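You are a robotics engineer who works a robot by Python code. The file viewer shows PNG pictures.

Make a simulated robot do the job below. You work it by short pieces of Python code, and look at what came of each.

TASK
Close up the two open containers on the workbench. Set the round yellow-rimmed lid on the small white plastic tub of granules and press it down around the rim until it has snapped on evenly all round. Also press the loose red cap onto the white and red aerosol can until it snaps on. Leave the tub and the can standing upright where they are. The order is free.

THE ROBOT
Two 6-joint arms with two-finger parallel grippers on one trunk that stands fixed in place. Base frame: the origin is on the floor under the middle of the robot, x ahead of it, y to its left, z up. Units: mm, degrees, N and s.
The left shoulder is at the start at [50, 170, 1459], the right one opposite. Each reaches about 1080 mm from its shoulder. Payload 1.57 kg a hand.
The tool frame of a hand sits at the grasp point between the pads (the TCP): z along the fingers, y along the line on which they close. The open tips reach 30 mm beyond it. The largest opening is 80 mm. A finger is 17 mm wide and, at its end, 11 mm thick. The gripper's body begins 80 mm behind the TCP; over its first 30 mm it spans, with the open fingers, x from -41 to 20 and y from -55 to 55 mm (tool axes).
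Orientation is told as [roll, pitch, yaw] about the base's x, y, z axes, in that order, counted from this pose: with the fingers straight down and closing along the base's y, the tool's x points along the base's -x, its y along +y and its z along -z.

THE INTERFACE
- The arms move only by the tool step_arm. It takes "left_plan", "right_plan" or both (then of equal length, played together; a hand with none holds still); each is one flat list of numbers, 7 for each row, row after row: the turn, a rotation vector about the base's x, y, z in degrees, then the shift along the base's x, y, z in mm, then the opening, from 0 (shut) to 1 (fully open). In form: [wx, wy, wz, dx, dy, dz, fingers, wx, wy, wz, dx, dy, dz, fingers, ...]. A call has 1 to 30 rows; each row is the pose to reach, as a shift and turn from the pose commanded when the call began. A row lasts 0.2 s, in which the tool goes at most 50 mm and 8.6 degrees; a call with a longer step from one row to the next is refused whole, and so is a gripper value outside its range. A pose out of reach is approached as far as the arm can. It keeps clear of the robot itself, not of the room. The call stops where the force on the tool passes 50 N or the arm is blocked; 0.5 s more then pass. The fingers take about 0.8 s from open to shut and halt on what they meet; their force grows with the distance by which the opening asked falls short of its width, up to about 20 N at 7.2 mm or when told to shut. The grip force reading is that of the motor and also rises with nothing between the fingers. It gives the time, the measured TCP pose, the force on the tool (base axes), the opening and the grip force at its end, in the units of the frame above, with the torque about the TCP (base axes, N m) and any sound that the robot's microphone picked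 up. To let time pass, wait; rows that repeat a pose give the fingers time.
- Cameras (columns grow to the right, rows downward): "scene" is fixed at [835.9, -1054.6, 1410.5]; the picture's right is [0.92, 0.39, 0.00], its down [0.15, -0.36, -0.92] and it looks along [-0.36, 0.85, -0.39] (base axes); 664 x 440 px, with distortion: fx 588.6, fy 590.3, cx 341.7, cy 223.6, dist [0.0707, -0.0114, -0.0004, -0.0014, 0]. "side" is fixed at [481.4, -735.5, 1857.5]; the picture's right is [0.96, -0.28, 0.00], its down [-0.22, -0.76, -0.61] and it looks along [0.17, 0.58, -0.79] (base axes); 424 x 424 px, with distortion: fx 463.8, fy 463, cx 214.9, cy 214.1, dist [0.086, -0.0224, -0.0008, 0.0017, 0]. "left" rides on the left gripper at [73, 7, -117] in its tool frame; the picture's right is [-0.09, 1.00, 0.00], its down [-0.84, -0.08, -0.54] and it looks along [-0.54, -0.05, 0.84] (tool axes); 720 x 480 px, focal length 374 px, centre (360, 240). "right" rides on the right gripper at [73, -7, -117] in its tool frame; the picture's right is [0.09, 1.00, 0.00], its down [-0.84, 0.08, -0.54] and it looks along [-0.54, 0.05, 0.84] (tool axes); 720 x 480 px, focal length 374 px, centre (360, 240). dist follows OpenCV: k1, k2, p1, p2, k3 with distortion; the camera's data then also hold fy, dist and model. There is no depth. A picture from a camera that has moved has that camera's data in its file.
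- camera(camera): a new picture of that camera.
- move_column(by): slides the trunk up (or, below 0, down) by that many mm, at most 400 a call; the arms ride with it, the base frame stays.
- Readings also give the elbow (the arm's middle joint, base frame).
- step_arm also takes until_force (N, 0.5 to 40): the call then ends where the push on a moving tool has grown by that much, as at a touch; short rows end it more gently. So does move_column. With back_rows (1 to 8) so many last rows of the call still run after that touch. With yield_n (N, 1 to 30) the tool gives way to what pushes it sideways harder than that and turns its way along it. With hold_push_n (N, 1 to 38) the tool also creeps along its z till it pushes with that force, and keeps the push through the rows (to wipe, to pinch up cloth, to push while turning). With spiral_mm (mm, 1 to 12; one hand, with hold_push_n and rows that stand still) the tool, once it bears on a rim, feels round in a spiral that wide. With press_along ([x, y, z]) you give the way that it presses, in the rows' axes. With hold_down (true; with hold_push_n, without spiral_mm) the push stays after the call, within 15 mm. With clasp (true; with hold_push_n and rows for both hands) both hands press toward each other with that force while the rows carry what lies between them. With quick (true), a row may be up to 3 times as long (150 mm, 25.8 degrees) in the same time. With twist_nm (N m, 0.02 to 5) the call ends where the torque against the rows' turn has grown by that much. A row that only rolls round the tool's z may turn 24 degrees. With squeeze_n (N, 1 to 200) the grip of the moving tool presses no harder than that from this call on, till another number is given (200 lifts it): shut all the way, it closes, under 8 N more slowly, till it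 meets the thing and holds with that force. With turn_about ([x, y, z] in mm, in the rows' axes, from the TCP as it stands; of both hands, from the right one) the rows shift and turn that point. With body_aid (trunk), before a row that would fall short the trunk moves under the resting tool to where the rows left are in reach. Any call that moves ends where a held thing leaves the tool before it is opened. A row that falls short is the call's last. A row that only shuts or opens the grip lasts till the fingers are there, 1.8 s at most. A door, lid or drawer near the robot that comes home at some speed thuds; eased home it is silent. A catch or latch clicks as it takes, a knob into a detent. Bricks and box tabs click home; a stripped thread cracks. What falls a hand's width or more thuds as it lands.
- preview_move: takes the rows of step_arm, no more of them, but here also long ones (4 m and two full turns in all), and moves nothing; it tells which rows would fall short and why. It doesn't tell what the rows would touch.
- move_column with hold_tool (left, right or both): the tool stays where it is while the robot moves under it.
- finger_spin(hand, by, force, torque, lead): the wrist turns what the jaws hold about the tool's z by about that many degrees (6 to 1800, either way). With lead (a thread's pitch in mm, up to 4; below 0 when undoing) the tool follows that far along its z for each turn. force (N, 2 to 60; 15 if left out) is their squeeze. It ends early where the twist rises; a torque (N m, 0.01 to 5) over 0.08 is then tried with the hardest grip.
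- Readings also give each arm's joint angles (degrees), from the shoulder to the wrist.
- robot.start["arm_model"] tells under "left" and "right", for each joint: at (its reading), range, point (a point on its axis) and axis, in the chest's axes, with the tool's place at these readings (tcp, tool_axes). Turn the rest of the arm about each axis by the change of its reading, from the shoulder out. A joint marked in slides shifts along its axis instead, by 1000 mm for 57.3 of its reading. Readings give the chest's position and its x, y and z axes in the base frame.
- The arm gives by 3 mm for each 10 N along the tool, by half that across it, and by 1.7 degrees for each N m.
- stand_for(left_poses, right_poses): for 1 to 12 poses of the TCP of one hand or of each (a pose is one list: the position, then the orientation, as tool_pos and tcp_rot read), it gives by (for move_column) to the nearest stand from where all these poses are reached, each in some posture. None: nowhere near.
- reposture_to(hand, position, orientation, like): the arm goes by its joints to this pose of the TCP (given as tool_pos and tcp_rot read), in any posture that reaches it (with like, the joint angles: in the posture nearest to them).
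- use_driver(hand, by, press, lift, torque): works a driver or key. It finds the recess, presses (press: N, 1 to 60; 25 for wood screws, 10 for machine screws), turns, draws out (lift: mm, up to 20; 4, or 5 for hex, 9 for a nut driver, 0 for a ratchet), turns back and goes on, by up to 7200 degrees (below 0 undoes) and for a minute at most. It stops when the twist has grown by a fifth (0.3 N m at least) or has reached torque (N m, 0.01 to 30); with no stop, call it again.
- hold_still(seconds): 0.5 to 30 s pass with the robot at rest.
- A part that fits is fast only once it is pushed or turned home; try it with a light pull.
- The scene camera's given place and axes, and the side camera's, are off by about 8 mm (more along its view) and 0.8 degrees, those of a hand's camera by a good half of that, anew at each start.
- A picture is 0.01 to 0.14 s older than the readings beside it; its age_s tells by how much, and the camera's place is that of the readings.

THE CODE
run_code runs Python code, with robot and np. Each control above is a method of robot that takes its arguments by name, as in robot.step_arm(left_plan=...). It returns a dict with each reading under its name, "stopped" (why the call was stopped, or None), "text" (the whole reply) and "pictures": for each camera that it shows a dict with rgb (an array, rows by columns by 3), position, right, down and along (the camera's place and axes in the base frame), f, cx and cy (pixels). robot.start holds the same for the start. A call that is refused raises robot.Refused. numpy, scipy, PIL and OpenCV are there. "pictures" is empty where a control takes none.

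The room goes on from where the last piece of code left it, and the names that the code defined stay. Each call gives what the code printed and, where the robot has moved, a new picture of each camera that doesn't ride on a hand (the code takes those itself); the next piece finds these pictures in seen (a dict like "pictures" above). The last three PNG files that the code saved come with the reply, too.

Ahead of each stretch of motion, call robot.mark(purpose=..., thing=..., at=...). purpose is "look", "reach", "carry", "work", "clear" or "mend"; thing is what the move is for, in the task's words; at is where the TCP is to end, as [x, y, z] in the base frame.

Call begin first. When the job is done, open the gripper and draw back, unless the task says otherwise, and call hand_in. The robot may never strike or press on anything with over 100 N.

Request:
begin()

```text
The code runs in /workdir/runs/start0.
t: 0.0
left_tool_pos: [793.2, 170.3, 1237.5]
left_tcp_rot: [0.0, 0.0, 0.0]
left_contact_force: [-0.5, 0.4, 0.2]
left_ft_torque: [-0.02, 0.0, -0.02]
left_grip_width: 80.0
left_grasp_force: 0.0
left_joint angles: [0.0, 0.0, 8.2, 11.4, 0.0, -90.0, 0.0]
left_elbow: [690.4, 172.7, 1458.1]
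right_tool_pos: [449.4, -639.2, 1237.9]
right_tcp_rot: [0.0, 0.2, 0.0]
right_contact_force: [0.5, -0.3, -0.1]
right_ft_torque: [-0.01, -0.02, -0.04]
right_grip_width: 79.9
right_grasp_force: 0.1
right_joint angles: [49.7, 0.0, 6.0, 6.3, 0.0, -90.0, -49.7]
right_elbow: [380.5, -561.0, 1460.5]
trunk travel left (down, up): [-964.0, 6.0]
chest position: [1.9, -0.2, 1458.9]
chest axes: [[1.0, 0.0004, -0.0013], [-0.0004, 1.0, 0.0007], [0.0013, -0.0007, 1.0]]
at 0 s; pictures: scene, side
```

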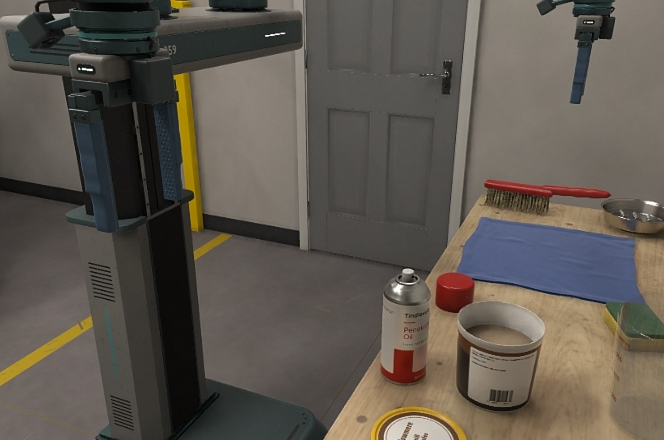

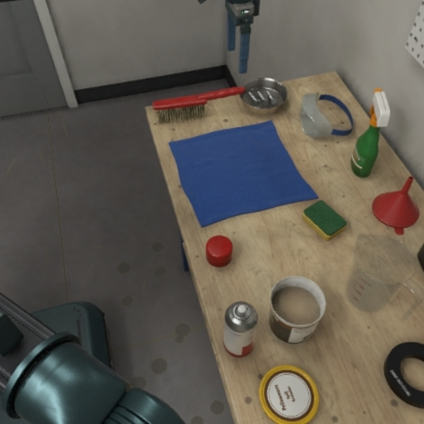

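```python
import cv2, json
from PIL import Image
S=robot.start
print(S.keys())
for k,v in S.items():
    if k not in('pictures','text'): print(k,v)
for k,p in S['pictures'].items():
    print(k,{a:b for a,b in p.items() if a!='rgb'})
def save(name,rgb,box=None,s=1):
    im=Image.fromarray(np.asarray(rgb).astype(np.uint8))
    if box: im=im.crop(box)
    if s!=1: im=im.resize((int(im.width*s),int(im.height*s)),Image.BICUBIC)
    im.save(name)
save('a.png',S['pictures']['scene']['rgb'],(350,250,570,440),5)
save('b.png',S['pictures']['side']['rgb'],(180,220,350,424),5)
r=robot.camera(camera='right')
print(r['text']); p=r['pictures']['right']; print({a:b for a,b in p.items() if a!='rgb'})
save('c.png',p['rgb'],None,1.5)
R0=p
```

```text
dict_keys(['stopped', 'text', 't', 'left_tool_pos', 'left_tcp_rot', 'left_contact_force', 'left_ft_torque', 'left_grip_width', 'left_grasp_force', 'left_joint angles', 'left_elbow', 'right_tool_pos', 'right_tcp_rot', 'right_contact_force', 'right_ft_torque', 'right_grip_width', 'right_grasp_force', 'right_joint angles', 'right_elbow', 'trunk travel left (down, up)', 'chest position', 'chest axes', 'pictures', 'arm_model'])
stopped None
t 0.0
left_tool_pos [793.2, 170.3, 1237.5]
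left_tcp_rot [0.0, 0.0, 0.0]
left_contact_force [-0.5, 0.4, 0.2]
left_ft_torque [-0.02, 0.0, -0.02]
left_grip_width 80.0
left_grasp_force 0.0
left_joint angles [0.0, 0.0, 8.2, 11.4, 0.0, -90.0, 0.0]
left_elbow [690.4, 172.7, 1458.1]
right_tool_pos [449.4, -639.2, 1237.9]
right_tcp_rot [0.0, 0.2, 0.0]
right_contact_force [0.5, -0.3, -0.1]
right_ft_torque [-0.01, -0.02, -0.04]
right_grip_width 79.9
right_grasp_force 0.1
right_joint angles [49.7, 0.0, 6.0, 6.3, 0.0, -90.0, -49.7]
right_elbow [380.5, -561.0, 1460.5]
trunk travel left (down, up) [-964.0, 6.0]
chest position [1.9, -0.2, 1458.9]
chest axes [[1.0, 0.0004, -0.0013], [-0.0004, 1.0, 0.0007], [0.0013, -0.0007, 1.0]]
arm_model {'left': {'at': [0.0, 0.0, 8.16, 11.44, 0.0, -89.99, 0.0], 'range': [[-107.0, 107.0], [0.0, 0.0], [0.0, 14.0], [0.0, 14.0], [-164.0, 164.0], [-115.0, 115.0], [-172.0, 172.0]], 'point': [[48.3, 171.0, -109.3], [48.1, 171.0, 0.7], [470.5, 171.0, 1.2], [690.2, 171.0, 1.5], [690.2, 171.0, 1.5], [790.2, 171.0, 1.6], [790.3, 171.0, -63.4]], 'axis': [[-0.0013, 0.0007, 1.0], [0.0, 0.0, 0.0], [1.0, 0.0, 0.0013], [1.0, 0.0, 0.0013], [-1.0, 0.0, -0.0013], [0.0, -1.0, 0.0007], [-0.0015, 0.0007, 1.0]], 'slides': [False, False, True, True, False, False, False], 'tcp': [790.6, 170.9, -218.4], 'tool_axes': [[-1.0, 0.0, -0.0015], [0.0, 1.0, -0.0007], [0.0015, -0.0007, -1.0]]}, 'right': {'at': [49.69, 0.01, 5.98, 6.31, 0.01, -89.99, -49.71], 'range': [[-107.0, 107.0], [0.0, 0.0], [0.0, 14.0], [0.0, 14.0], [-164.0, 164.0], [-115.0, 115.0], [-172.0, 172.0]], 'point': [[48.3, -169.0, -109.1], [48.1, -169.0, 0.9], [296.8, -462.1, 1.4], [381.0, -561.3, 1.6], [381.0, -561.3, 1.6], [445.7, -637.6, 1.8], [445.8, -637.6, -63.2]], 'axis': [[0.0013, -0.0007, -1.0], [0.0, 0.0, 0.0], [0.6469, -0.7626, 0.0014], [0.6469, -0.7626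, 0.0014], [0.6469, -0.7626, 0.0014], [-0.7625, -0.6469, -0.0007], [0.0015, -0.0007, -1.0]], 'slides': [False, False, True, True, False, False, False], 'tcp': [446.0, -637.7, -218.2], 'tool_axes': [[-1.0, -0.0004, -0.0015], [-0.0004, 1.0, -0.0007], [0.0015, -0.0007, -1.0]]}}
scene {'position': array([  835.9, -1054.6,  1410.5]), 'right': array([0.9196, 0.3929, 0.    ]), 'down': array([ 0.1541, -0.3607, -0.9198]), 'along': array([-0.3614,  0.8459, -0.3923]), 'f': 588.6, 'cx': 341.7, 'cy': 223.6, 'fy': 590.3, 'dist': array([ 0.0707, -0.0114, -0.0004, -0.0014,  0.    ]), 'model': 'radial', 'age_s': 0.065}
right {'position': array([ 376.7, -647.9, 1356.1]), 'right': array([-9.290e-02,  9.957e-01,  3.000e-04]), 'down': array([0.8371, 0.078 , 0.5414]), 'along': array([ 0.5391,  0.0505, -0.8407]), 'f': 374.5, 'cx': 360.0, 'cy': 240.0, 'age_s': 0.045}
left {'position': array([ 721.1,  176.3, 1355. ]), 'right': array([ 9.190e-02,  9.958e-01, -4.000e-04]), 'down': array([ 0.8374, -0.0771,  0.5412]), 'along': array([ 0.5388, -0.05  , -0.8409]), 'f': 374.5, 'cx': 360.0, 'cy': 240.0, 'age_s': 0.037}
side {'position': array([ 481.4, -735.5, 1857.5]), 'right': array([ 0.9601, -0.2797,  0.    ]), 'down': array([-0.2219, -0.7619, -0.6085]), 'along': array([ 0.1702,  0.5842, -0.7936]), 'f': 463.8, 'cx': 214.9, 'cy': 214.1, 'fy': 463.0, 'dist': array([ 0.086 , -0.0224, -0.0008,  0.0017,  0.    ]), 'model': 'radial', 'age_s': 0.075}
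taken
{'position': array([ 376.7, -647.9, 1356.1]), 'right': array([-9.290e-02,  9.957e-01,  3.000e-04]), 'down': array([0.8371, 0.078 , 0.5414]), 'along': array([ 0.5391,  0.0505, -0.8407]), 'f': 374.5, 'cx': 360.0, 'cy': 240.0, 'age_s': 0.045}
at 0 s; pictures: a.png, b.png, c.png
```

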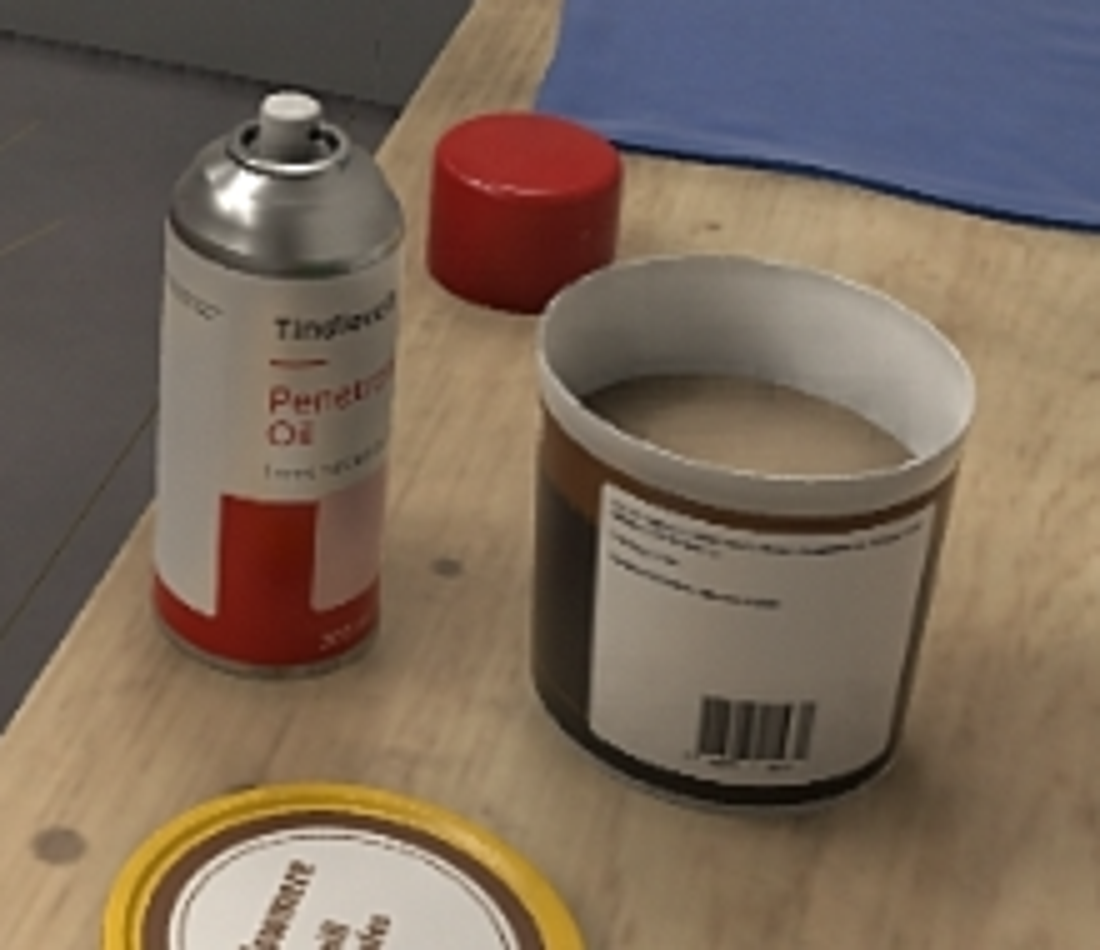

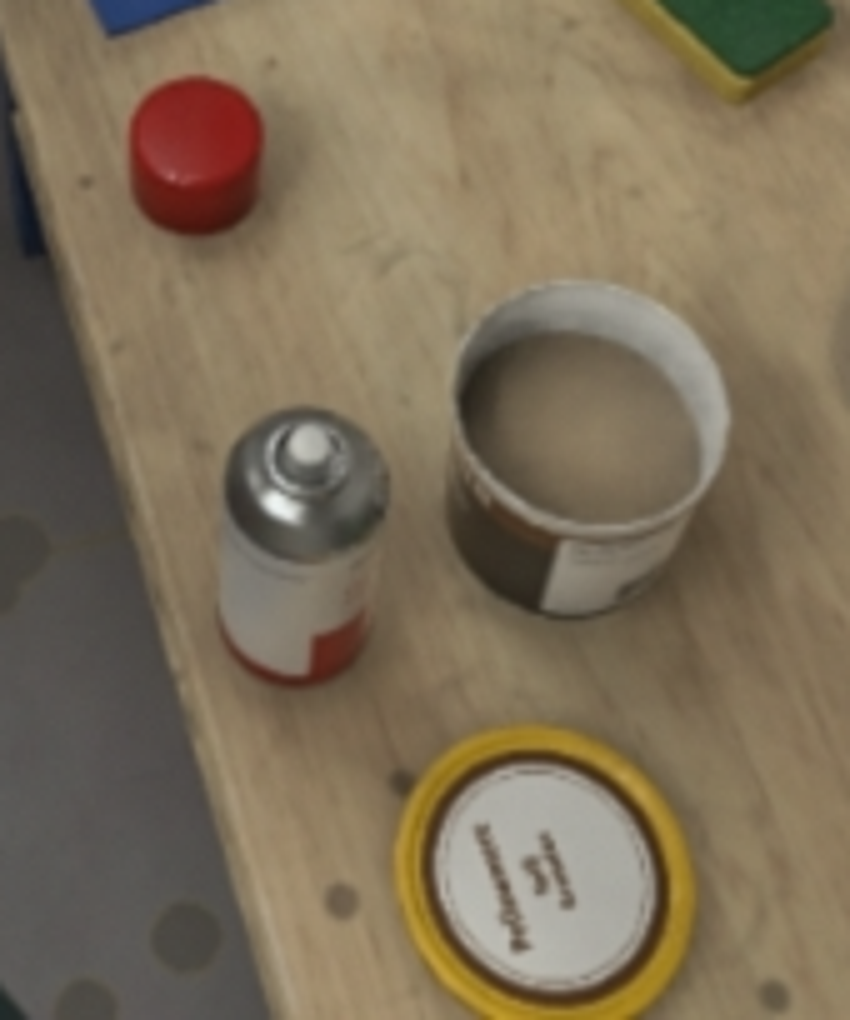

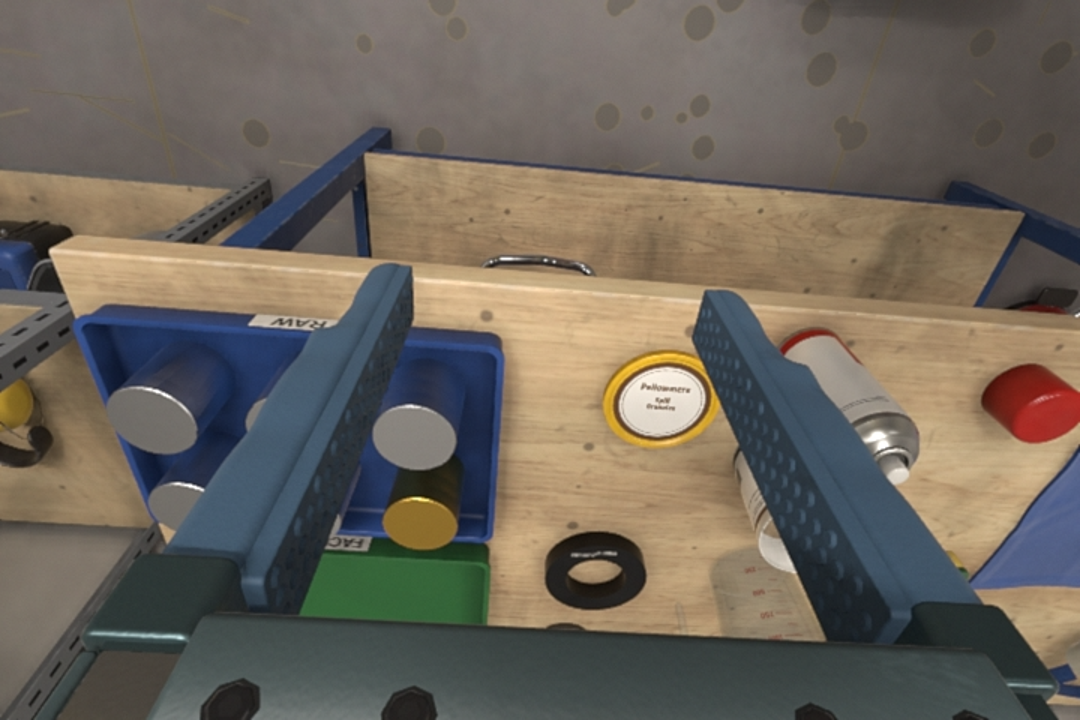

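```python
from scipy.optimize import least_squares
from scipy.spatial.transform import Rotation as Rot
def Kd(p):
    K=np.array([[p['f'],0,p['cx']],[0,p.get('fy',p['f']),p['cy']],[0,0,1.]])
    return K,np.array(p.get('dist',np.zeros(5)),float)
def Rc(p): return np.array([p['right'],p['down'],p['along']],float)
def ray(p,uv):
    K,d=Kd(p)
    n=cv2.undistortPoints(np.array(uv,float).reshape(-1,1,2),K,d).reshape(-1,2)
    v=np.c_[n,np.ones(len(n))]@Rc(p)
    return v/np.linalg.norm(v,axis=1)[:,None]
def proj(p,X):
    K,d=Kd(p)
    Xc=(np.array(X,float).reshape(-1,3)-p['position'])@Rc(p).T
    return cv2.projectPoints(Xc,np.zeros(3),np.zeros(3),K,d)[0].reshape(-1,2)
def atz(p,uv,z):
    v=ray(p,uv); t=(z-p['position'][2])/v[:,2]
    return p['position']+v*t[:,None]
def tri(obs):
    A=np.zeros((3,3));b=np.zeros(3)
    for p,uv in obs:
        v=ray(p,uv)[0];M=np.eye(3)-np.outer(v,v);A+=M;b+=M@p['position']
    X=np.linalg.solve(A,b)
    return X,[np.round(proj(p,X)[0]-uv,1) for p,uv in obs]
np.set_printoptions(precision=2,suppress=True)
SC=S['pictures']['scene'];SD=S['pictures']['side'];L0=S['pictures']['left']
sc=lambda x,y:(350+x/5-.5,250+y/5-.5)
sd=lambda x,y:(180+x/5-.5,220+y/5-.5)
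rr=lambda x,y:(x/1.5-.5,y/1.5-.5)
print('nozzle',tri([(SC,sc(291,103)),(SD,sd(309,442)),(R0,rr(897,474))]))
print('cap top',tri([(SC,sc(527,153)),(SD,sd(197,130)),(R0,rr(1046,415))]))
print('tub top',tri([(SC,sc(756,367)),(SD,sd(592,406))]))
print('spot',tri([(SC,sc(58,846)),(SD,sd(342,902))]))
print('lid',tri([(SD,sd(546,876)),(R0,rr(662,400))]))
save('a.png',L0['rgb'],None,1.5)
save('b.png',R0['rgb'],(380,190,720,400),4)
```

```text
nozzle (array([ 641.5 , -366.68, 1047.78]), [array([ 1.8, -5.2]), array([ 0.2, -1.4]), array([-7.7, -6.5])])
cap top (array([ 663.4 , -141.45,  925.21]), [array([ 2. , -4.3]), array([-0.4, -0.6]), array([-7.1, -4.3])])
tub top (array([ 768.13, -358.41,  984.88]), [array([ 1.2, -0.4]), array([-0.6,  0.6])])
spot (array([ 621.92, -487.77,  879.71]), [array([ 0.6, -0.2]), array([-0.2,  0.4])])
lid (array([ 697.31, -502.76,  910.81]), [array([-1.3, -2.5]), array([-3.4, -0.1])])
at 0 s; pictures: a.png, b.png
```

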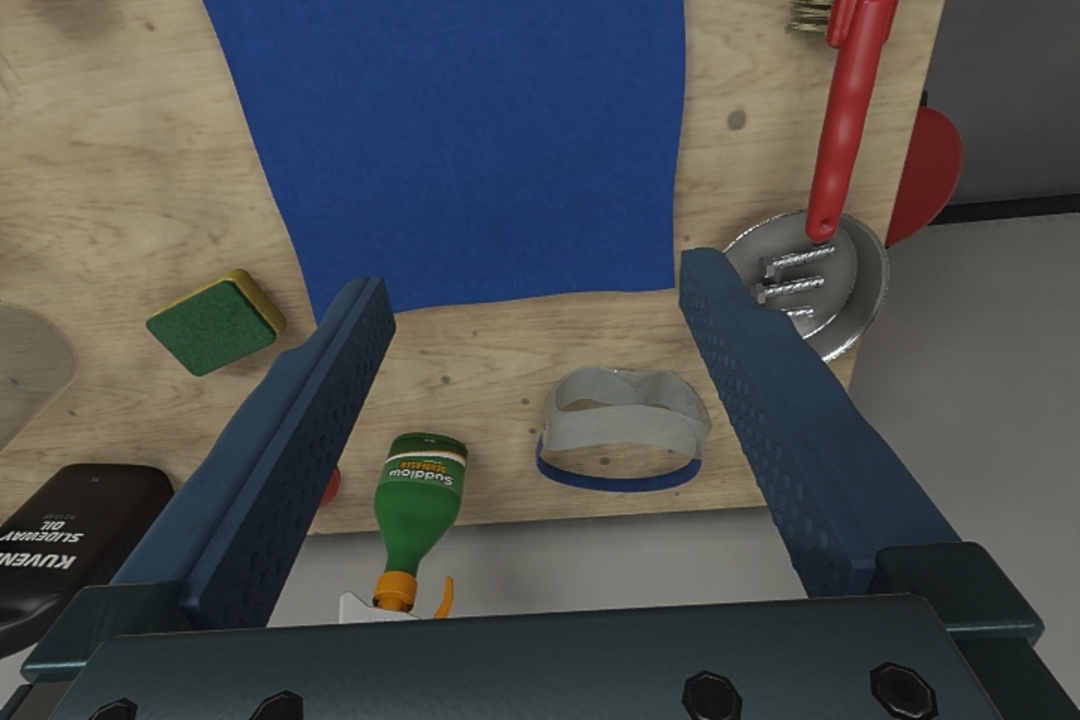

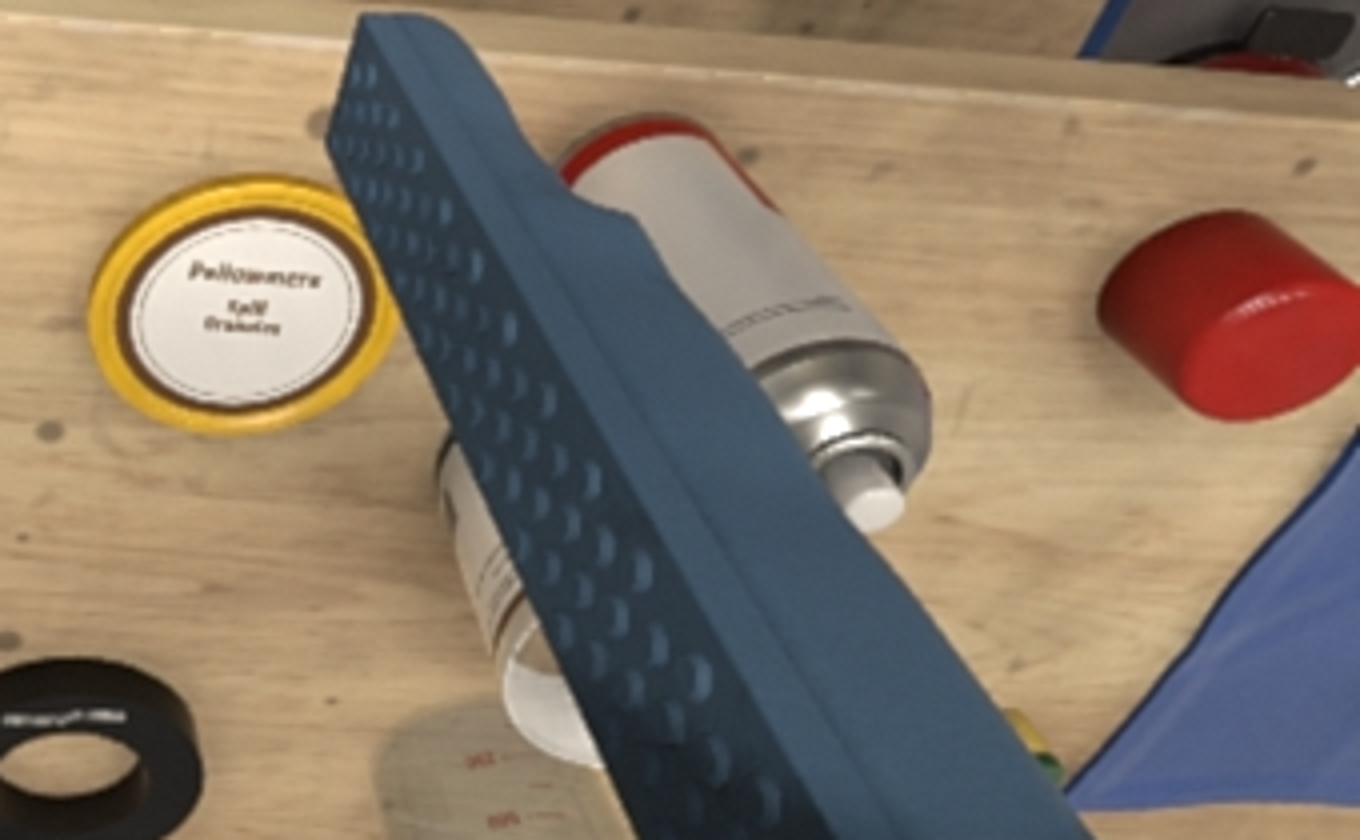

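```python
for z in (880,890,900):
    print(z)
    print(' lid side',atz(SD,[sd(395,870),sd(696,890),sd(535,724)],z+8))
    rb=lambda x,y:(380+x/4-.5,190+y/4-.5)
    print(' lid right',atz(R0,[rb(88,320),rb(270,173),rb(230,436),rb(400,320)],z+8))
    print(' edge side',atz(SD,[sd(5,30),sd(135,500),sd(285,1010)],z))
    print(' edge right',atz(R0,[rb(0,22),rb(700,75),rb(1300,112)],z))
    print(' spot',atz(R0,[rb(325,122)],z),atz(SD,[sd(342,902)],z),atz(SC,[sc(58,846)],z))
r=robot.camera(camera='scene');r2=robot.camera(camera='side')
def avg(cam,n=8):
    ps=[robot.camera(camera=cam)['pictures'][cam] for i in range(n)]
    p=dict(ps[-1]);p['rgb']=np.mean([q['rgb'].astype(float) for q in ps],0);return p
SC=avg('scene');SD=avg('side');R0=avg('right');L0=avg('left')
save('a.png',SC['rgb'],(360,390,480,440),10)
save('b.png',SD['rgb'],None,3)
save('c.png',R0['rgb'],(390,220,490,310),10)
```

```text
880
 lid side [[ 645.87 -483.68  888.  ]
 [ 758.63 -523.25  888.  ]
 [ 721.97 -444.49  888.  ]]
 lid right [[ 725.56 -549.95  888.  ]
 [ 652.42 -493.74  888.  ]
 [ 779.6  -482.34  888.  ]
 [ 714.24 -428.29  888.  ]]
 edge side [[ 594.47  -26.86  880.  ]
 [ 588.92 -298.5   880.  ]
 [ 588.16 -518.98  880.  ]]
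 edge right [[ 604.66 -599.03  880.  ]
 [ 602.21 -346.59  880.  ]
 [ 596.68 -123.37  880.  ]]
 spot [[ 633.71 -475.86  880.  ]] [[ 622.57 -487.34  880.  ]] [[ 621.46 -488.74  880.  ]]
890
 lid side [[ 644.17 -486.27  898.  ]
 [ 755.77 -525.44  898.  ]
 [ 719.49 -447.5   898.  ]]
 lid right [[ 718.11 -552.04  898.  ]
 [ 646.53 -497.03  898.  ]
 [ 771.   -485.88  898.  ]
 [ 707.03 -432.98  898.  ]]
 edge side [[ 593.32  -34.11  890.  ]
 [ 587.82 -302.97  890.  ]
 [ 587.07 -521.19  890.  ]]
 edge right [[ 599.87 -600.06  890.  ]
 [ 597.48 -352.91  890.  ]
 [ 592.06 -134.39  890.  ]]
 spot [[ 628.32 -479.48  890.  ]] [[ 621.13 -489.88  890.  ]] [[ 625.51 -499.41  890.  ]]
900
 lid side [[ 642.48 -488.87  908.  ]
 [ 752.91 -527.63  908.  ]
 [ 717.01 -450.5   908.  ]]
 lid right [[ 710.66 -554.14  908.  ]
 [ 640.64 -500.32  908.  ]
 [ 762.39 -489.41  908.  ]
 [ 699.82 -437.67  908.  ]]
 edge side [[ 592.16  -41.36  900.  ]
 [ 586.72 -307.44  900.  ]
 [ 585.97 -523.41  900.  ]]
 edge right [[ 595.09 -601.08  900.  ]
 [ 592.74 -359.24  900.  ]
 [ 587.44 -145.4   900.  ]]
 spot [[ 622.92 -483.09  900.  ]] [[ 619.68 -492.42  900.  ]] [[ 629.55 -510.07  900.  ]]
at 0 s; pictures: a.png, b.png, c.png
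```

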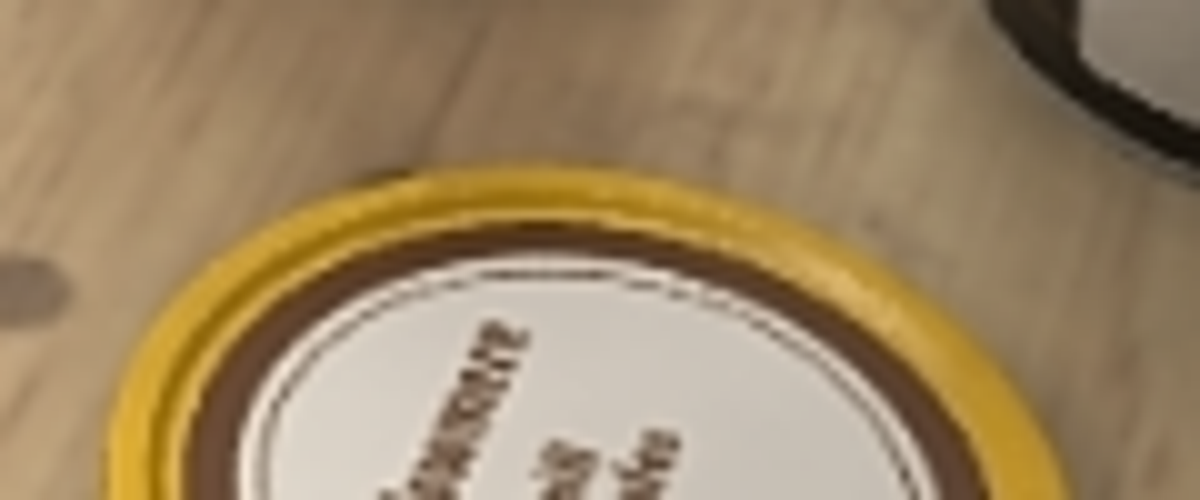

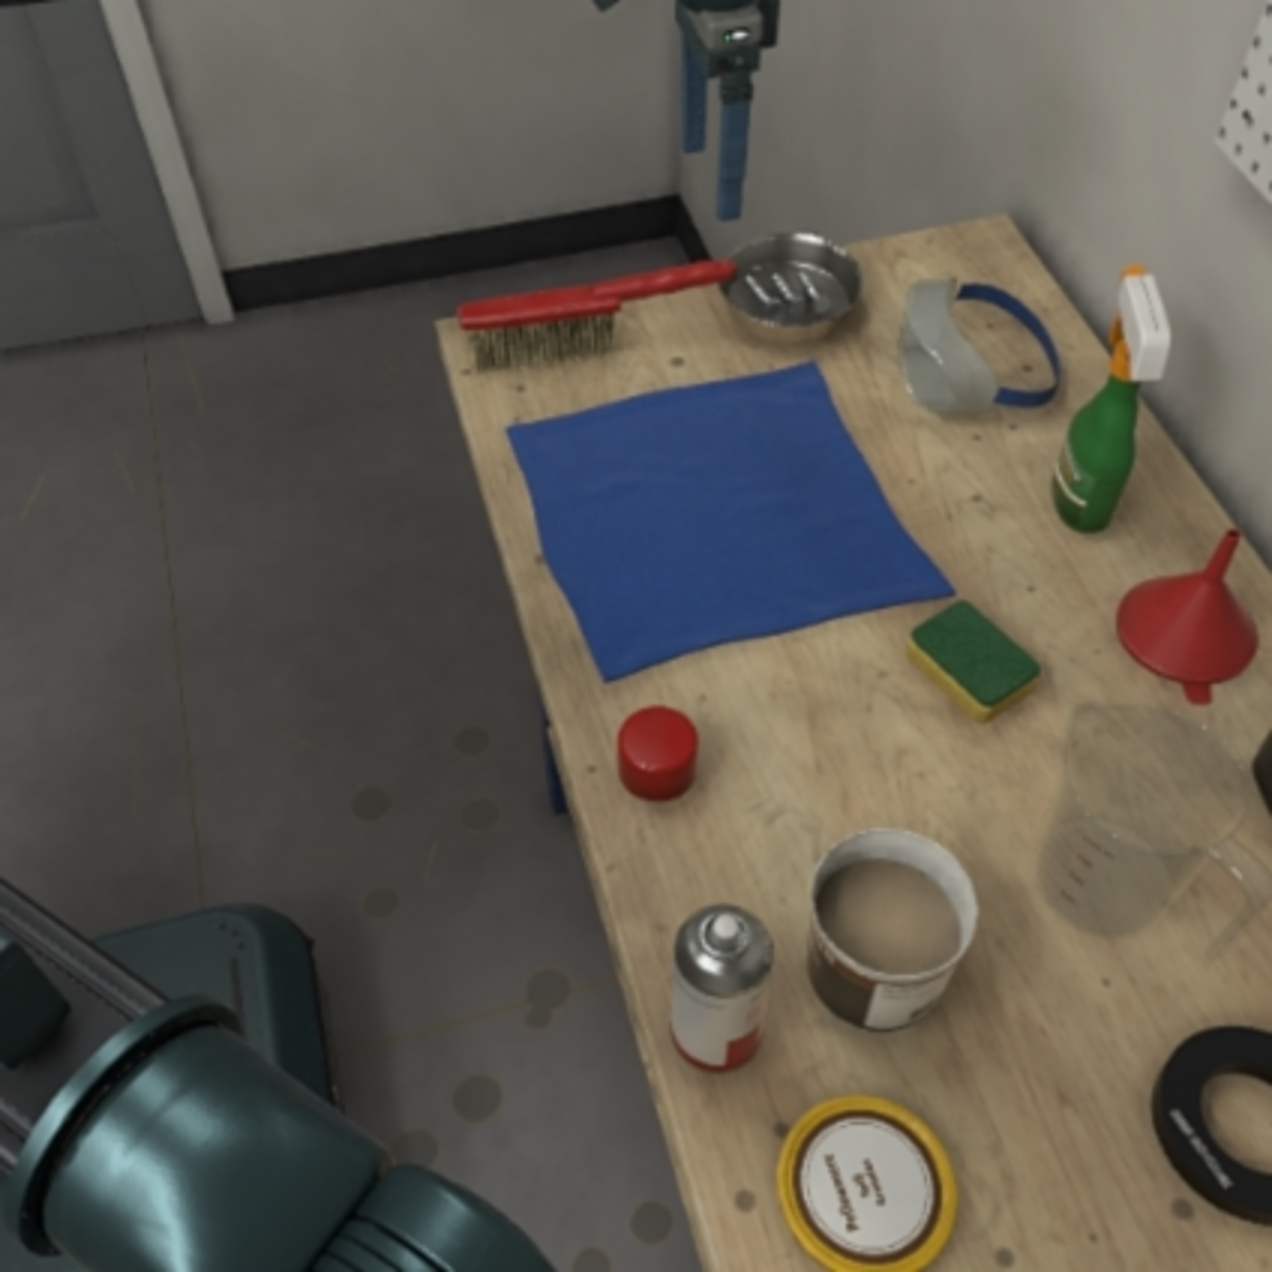

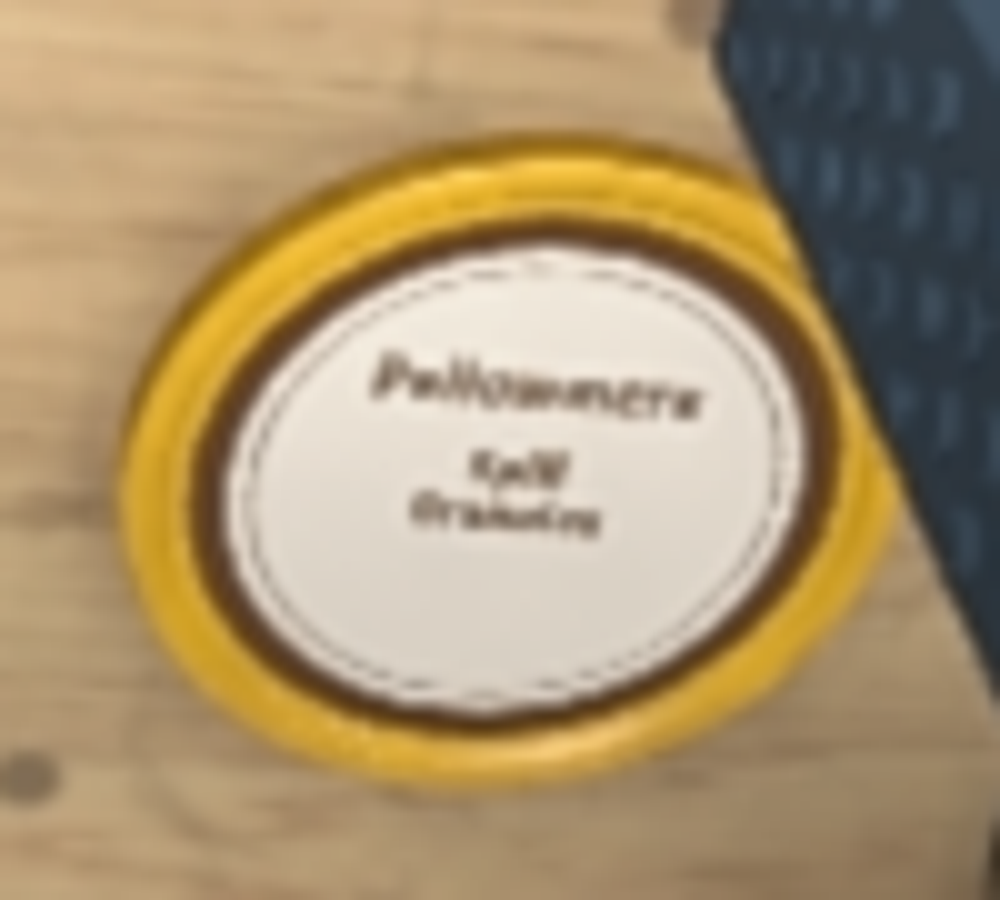

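```python
def pv(**k):
    try: print(robot.preview_move(**k)['text'])
    except robot.Refused as e: print('REF',e)
    print('--')
pv(left_plan=[0,0,0,0,0,-20,1])
pv(left_plan=[0,0,0,0,0,-50,1])
pv(left_plan=[0,0,0,-130,-310,-200,1])
pv(left_plan=[0,0,0,-130,-310,-200,1],right_plan=[0,0,0,0,0,-200,1])
pv(left_plan=[0,0,0,-130,-310,-40,1],right_plan=[0,0,0,0,0,-40,1])
pv(left_plan=[0,0,0,-130,-310,0,1])
print(robot.stand_for(left_poses=[[663,-141,940,0,0,0]])['text'])
print(robot.stand_for(left_poses=[[663,-141,940,0,0,0],[641,-367,1080,0,0,0]])['text'])
```

```text
left hand would fall short: row 1 (row 1: the arm can't take that pose from this posture; short by 20.0 mm and 0.0 degrees; no clear posture reaches the last pose from here; with body_aid the robot looks for a place from which the rows are in reach)
--
left hand would fall short: row 1 (row 1: the arm can't take that pose from this posture; short by 49.0 mm and 0.0 degrees; the last pose is in reach with the trunk moved by -50.0 mm; with body_aid the robot looks for a place from which the rows are in reach)
--
left hand would fall short: row 1 (row 1: the arm can't take that pose from this posture; short by 389.0 mm and 0.0 degrees; the last pose is in reach with the trunk moved by -200.0 mm; with body_aid the robot looks for a place from which the rows are in reach)
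--
left hand would fall short: row 1 (row 1: the arm can't take that pose from this posture; short by 389.0 mm and 0.0 degrees; the last pose is in reach with the trunk moved by -200.0 mm; with body_aid the robot looks for a place from which the rows are in reach)
right hand would fall short: row 1 (row 1: the arm can't take that pose from this posture; short by 199.0 mm and 0.0 degrees; the last pose is in reach with the trunk moved by -200.0 mm; with body_aid the robot looks for a place from which the rows are in reach)
--
left hand would fall short: row 1 (row 1: the arm can't take that pose from this posture; short by 314.0 mm and 0.0 degrees; no clear posture reaches the last pose from here; with body_aid the robot looks for a place from which the rows are in reach)
right hand would fall short: row 1 (row 1: the arm can't take that pose from this posture; short by 40.0 mm and 0.0 degrees; no clear posture reaches the last pose from here; with body_aid the robot looks for a place from which the rows are in reach)
--
every row is in reach
--
by: -300.0
by: None
at 0 s; pictures: scene, side
```

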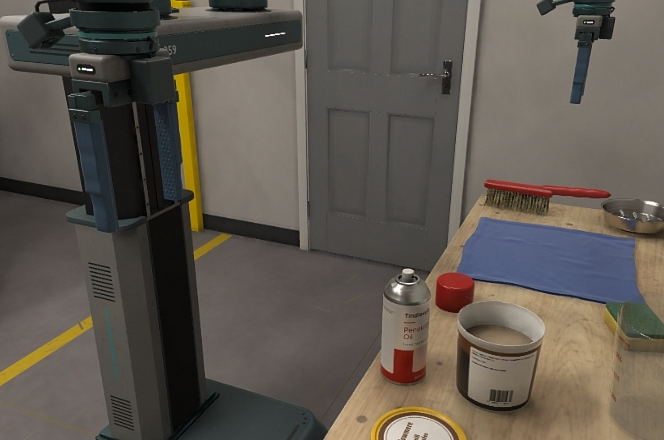

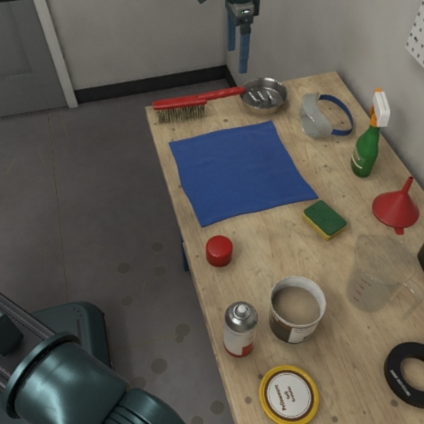

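```python
ST=dict(S)
def show(r,hs=('left','right')):
    global ST
    ST.update({k:v for k,v in r.items() if k not in('pictures',)})
    print('t',r.get('t'),'stopped',r.get('stopped'))
    for h in hs:
        print(' ',h,*[r.get(h+'_'+k) for k in('tool_pos','tcp_rot','contact_force','ft_torque','grip_width','grasp_force')])
    for l in r['text'].split('\n'):
        if not l.startswith(('t:','left_','right_','chest','trunk')): print('  |',l)
def rows(d,w=(0,0,0),g0=1,g1=None,n=None,vmax=42,wmax=7.5):
    d=np.array(d,float);w=np.array(w,float)
    if g1 is None:g1=g0
    if n is None: n=max(2,int(np.ceil(1.5*max(np.linalg.norm(d)/vmax,np.linalg.norm(w)/wmax))))
    out=[]
    for i in range(1,n+1):
        u=i/n;s=3*u*u-2*u**3
        out+=list(w*s)+list(d*s)+[g0+(g1-g0)*s]
    return [float(x) for x in out]
PICS=[]
def snap(h,n=4):
    rs=[robot.camera(camera=h) for i in range(n)]
    p=dict(rs[-1]['pictures'][h]);p['rgb']=np.mean([q['pictures'][h]['rgb'].astype(float) for q in rs],0)
    p['cam']=h
    if h in('left','right'):
        p['tp']=np.array(ST[h+'_tool_pos']);p['tr']=np.array(ST[h+'_tcp_rot']);p['gw']=ST[h+'_grip_width']
    PICS.append(p);return p
L0=snap('left');R0=snap('right');SC['cam']='scene';SD['cam']='side'
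robot.mark(purpose='reach',thing='red cap',at=[660,-145,935])
r=robot.step_arm(left_plan=rows([660-793.2,-145-170.3,0]));show(r)
L1=snap('left');save('a.png',L1['rgb'],None,2)
```

```text
t 2.4 stopped None
  left [690.2, -76.8, 1238.1] [0.2, 0.1, 0.1] [1.0, -0.3, -1.2] [0.01, 0.0, 0.01] 80.0 0.1
  right [449.2, -639.4, 1237.8] [0.1, 0.2, 0.0] [-0.5, 0.2, 0.0] [-0.01, -0.02, 0.02] 79.9 0.1
  | left hand out of reach, approached as far as the arm can: row 10 (row 10: the arm can't take that pose from this posture; short by 32.0 mm and 0.0 degrees)
  | left joints allow a turn about the tool's z of: [190.0, -150.0]
at 2 s; pictures: scene, side, a.png
```

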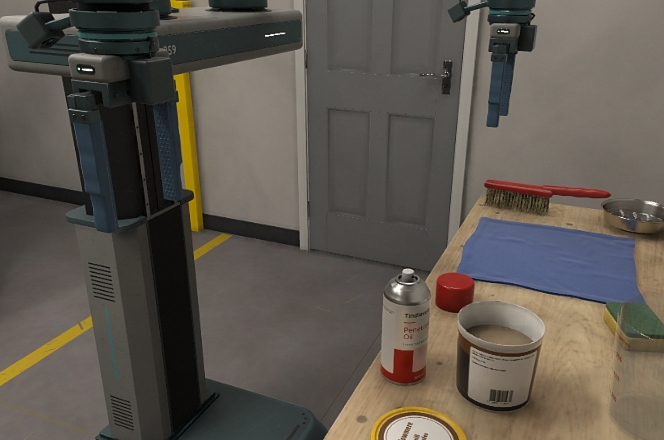

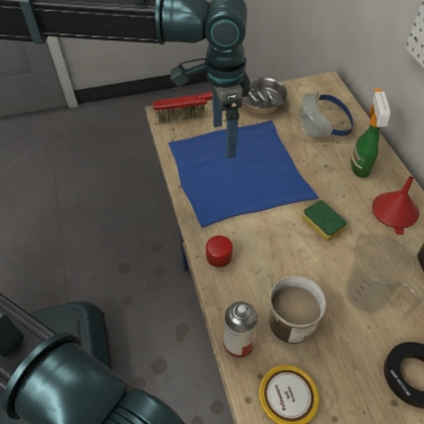

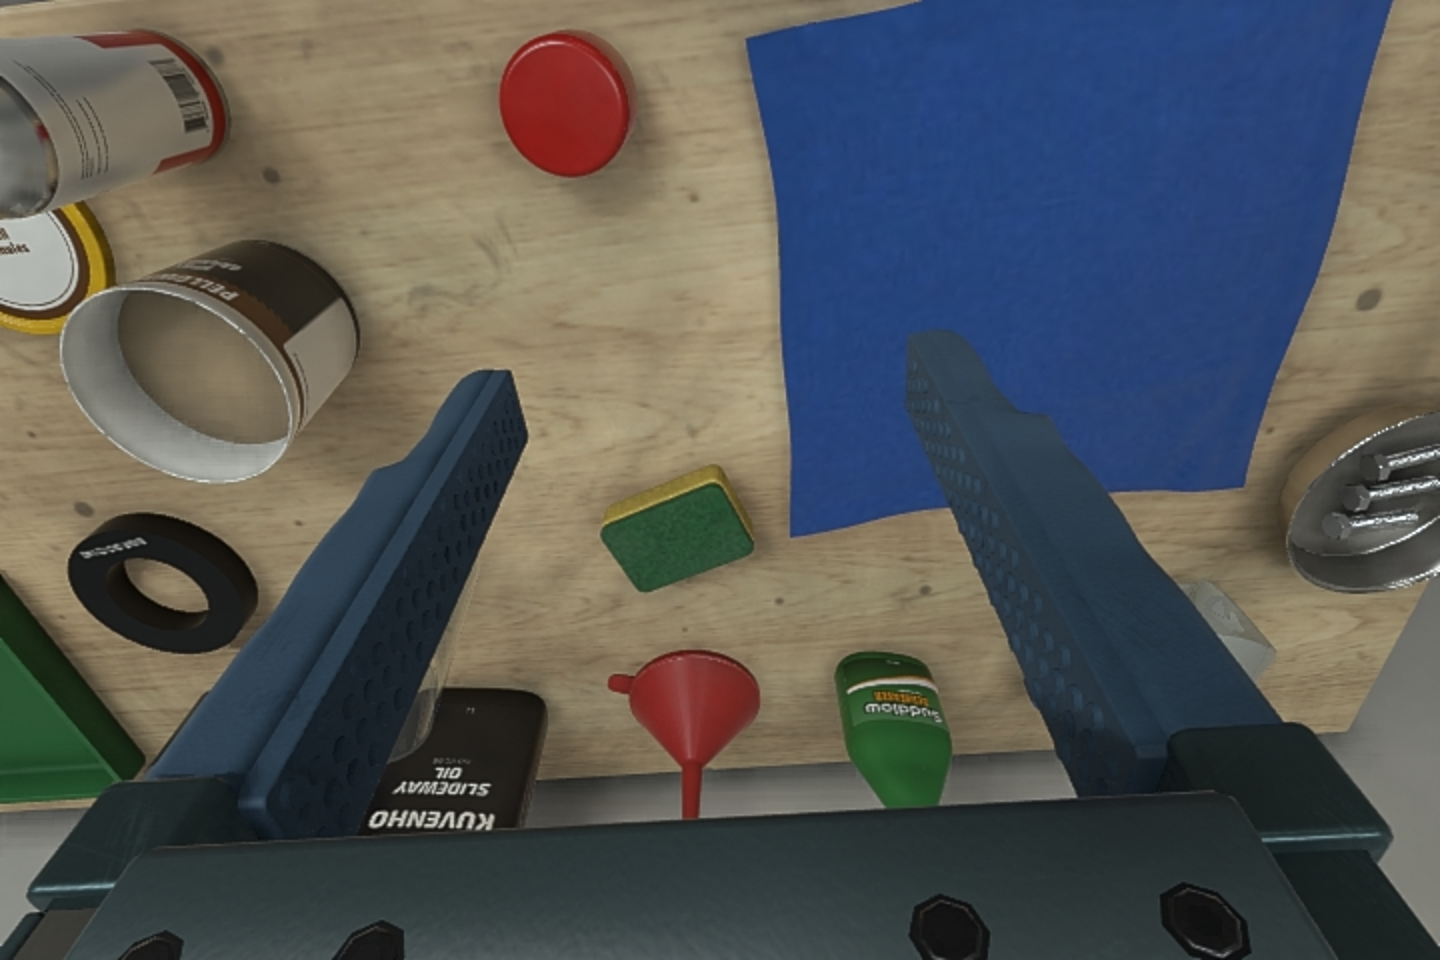

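```python
print(r['text'])
for dz in (-2,-1,0,1,2):
    print(dz);pv(left_plan=rows([-30,-68,dz]))
pv(left_plan=rows([-50,-290,0]))
pv(right_plan=rows([200,200,0]))
```

```text
t: 2.4
left_tool_pos: [690.2, -76.8, 1238.1]
left_tcp_rot: [0.2, 0.1, 0.1]
left_contact_force: [1.0, -0.3, -1.2]
left_ft_torque: [0.01, 0.0, 0.01]
left_grip_width: 80.0
left_grasp_force: 0.1
left_joint angles: [-21.1, 0.0, 6.6, 9.7, -0.1, -90.1, 21.2]
left_elbow: [594.9, -40.8, 1457.8]
left hand out of reach, approached as far as the arm can: row 10 (row 10: the arm can't take that pose from this posture; short by 32.0 mm and 0.0 degrees)
right_tool_pos: [449.2, -639.4, 1237.8]
right_tcp_rot: [0.1, 0.2, 0.0]
right_contact_force: [-0.5, 0.2, 0.0]
right_ft_torque: [-0.01, -0.02, 0.02]
right_grip_width: 79.9
right_grasp_force: 0.1
right_joint angles: [49.7, 0.0, 6.0, 6.3, 0.0, -90.1, -49.7]
right_elbow: [380.5, -561.0, 1460.5]
left joints allow a turn about the tool's z of: [190.0, -150.0]
trunk travel left (down, up): [-964.0, 6.0]
chest position: [1.8, -0.5, 1458.9]
chest axes: [[1.0, 0.0001, -0.0012], [-0.0001, 1.0, 0.0009], [0.0012, -0.0009, 1.0]]
-2
every row is in reach
--
-1
every row is in reach
--
0
left hand would fall short: row 2 (row 2: the arm can't take that pose from this posture; short by 12.0 mm and 0.0 degrees; no clear posture reaches the last pose from here; with body_aid the robot looks for a place from which the rows are in reach)
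--
1
left hand would fall short: row 2, 3 (row 2: the arm can't take that pose from this posture; short by 24.0 mm and 0.0 degrees; no clear posture reaches the last pose from here; with body_aid the robot looks for a place from which the rows are in reach)
--
2
left hand would fall short: row 2, 3 (row 2: the arm can't take that pose from this posture; short by 35.0 mm and 0.0 degrees; no clear posture reaches the last pose from here; it does with the tool turned by [-15.0, 0.0, 0.0] degrees about the base axes; with body_aid the robot looks for a place from which the rows are in reach)
--
left hand would fall short: row 4, 8, 10, 11 (row 4: the arm can't take that pose from this posture; short by 24.0 mm and 0.0 degrees; no clear posture reaches the last pose from here; with body_aid the robot looks for a place from which the rows are in reach)
--
every row is in reach
--
at 2 s; pictures: scene, side
```

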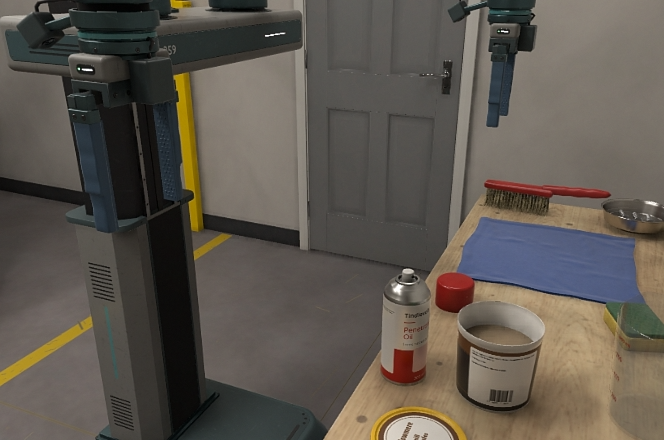

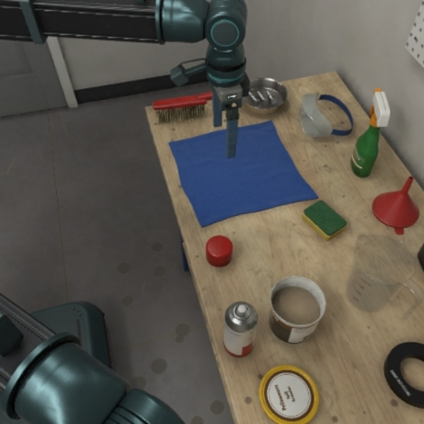

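```python
for dz in np.arange(-4,2.1,0.5):
    pl=np.array(rows([-30,-68,0])).reshape(-1,7);pl[:,5]=dz
    print(dz,robot.preview_move(left_plan=pl.ravel().tolist())['text'][:50])
def ortho(p,z,x0=560,x1=1160,y0=-700,y1=450,s=1.0):
    xs=np.arange(x0,x1,s);ys=np.arange(y0,y1,s)
    X,Y=np.meshgrid(xs,ys,indexing='ij')
    P=np.c_[X.ravel(),Y.ravel(),np.full(X.size,z)]
    Xc=(P-p['position'])@Rc(p).T
    K,d=Kd(p);n=Xc[:,:2]/Xc[:,2:];r2=(n**2).sum(1);k=1+d[0]*r2+d[1]*r2**2
    u=n[:,0]*k+2*d[2]*n[:,0]*n[:,1]+d[3]*(r2+2*n[:,0]**2);v=n[:,1]*k+d[2]*(r2+2*n[:,1]**2)+2*d[3]*n[:,0]*n[:,1]
    u=u*K[0,0]+K[0,2];v=v*K[1,1]+K[1,2];bad=(Xc[:,2]<10)|(r2>2);u[bad]=-10
    return cv2.remap(p['rgb'].astype(np.float32),u.reshape(X.shape).astype(np.float32),v.reshape(X.shape).astype(np.float32),cv2.INTER_CUBIC).clip(0,255)
save('a.png',np.vstack([ortho(L0,890),ortho(L1,890)]))
save('b.png',np.vstack([ortho(R0,890),ortho(SD,890),ortho(SC,890)]))
im=np.hstack([L1['rgb'][150:240,220:280],L1['rgb'][150:240,440:500],R0['rgb'][160:250,230:290],R0['rgb'][160:250,450:510]])
save('c.png',(im*1.5).clip(0,255),None,7)
```

```text
-4.0 every row is in reach
-3.5 every row is in reach
-3.0 every row is in reach
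-2.5 every row is in reach
-2.0 every row is in reach
-1.5 every row is in reach
-1.0 every row is in reach
-0.5 every row is in reach
0.0 left hand would fall short: row 2 (row 2: the arm 
0.5 left hand would fall short: row 2, 3 (row 2: the a
1.0 left hand would fall short: row 1, 2, 3 (row 1: th
1.5 left hand would fall short: row 1, 2, 3 (row 1: th
2.0 left hand would fall short: row 1, 2, 3 (row 1: th
at 2 s; pictures: scene, side, a.png, b.png, c.png
```

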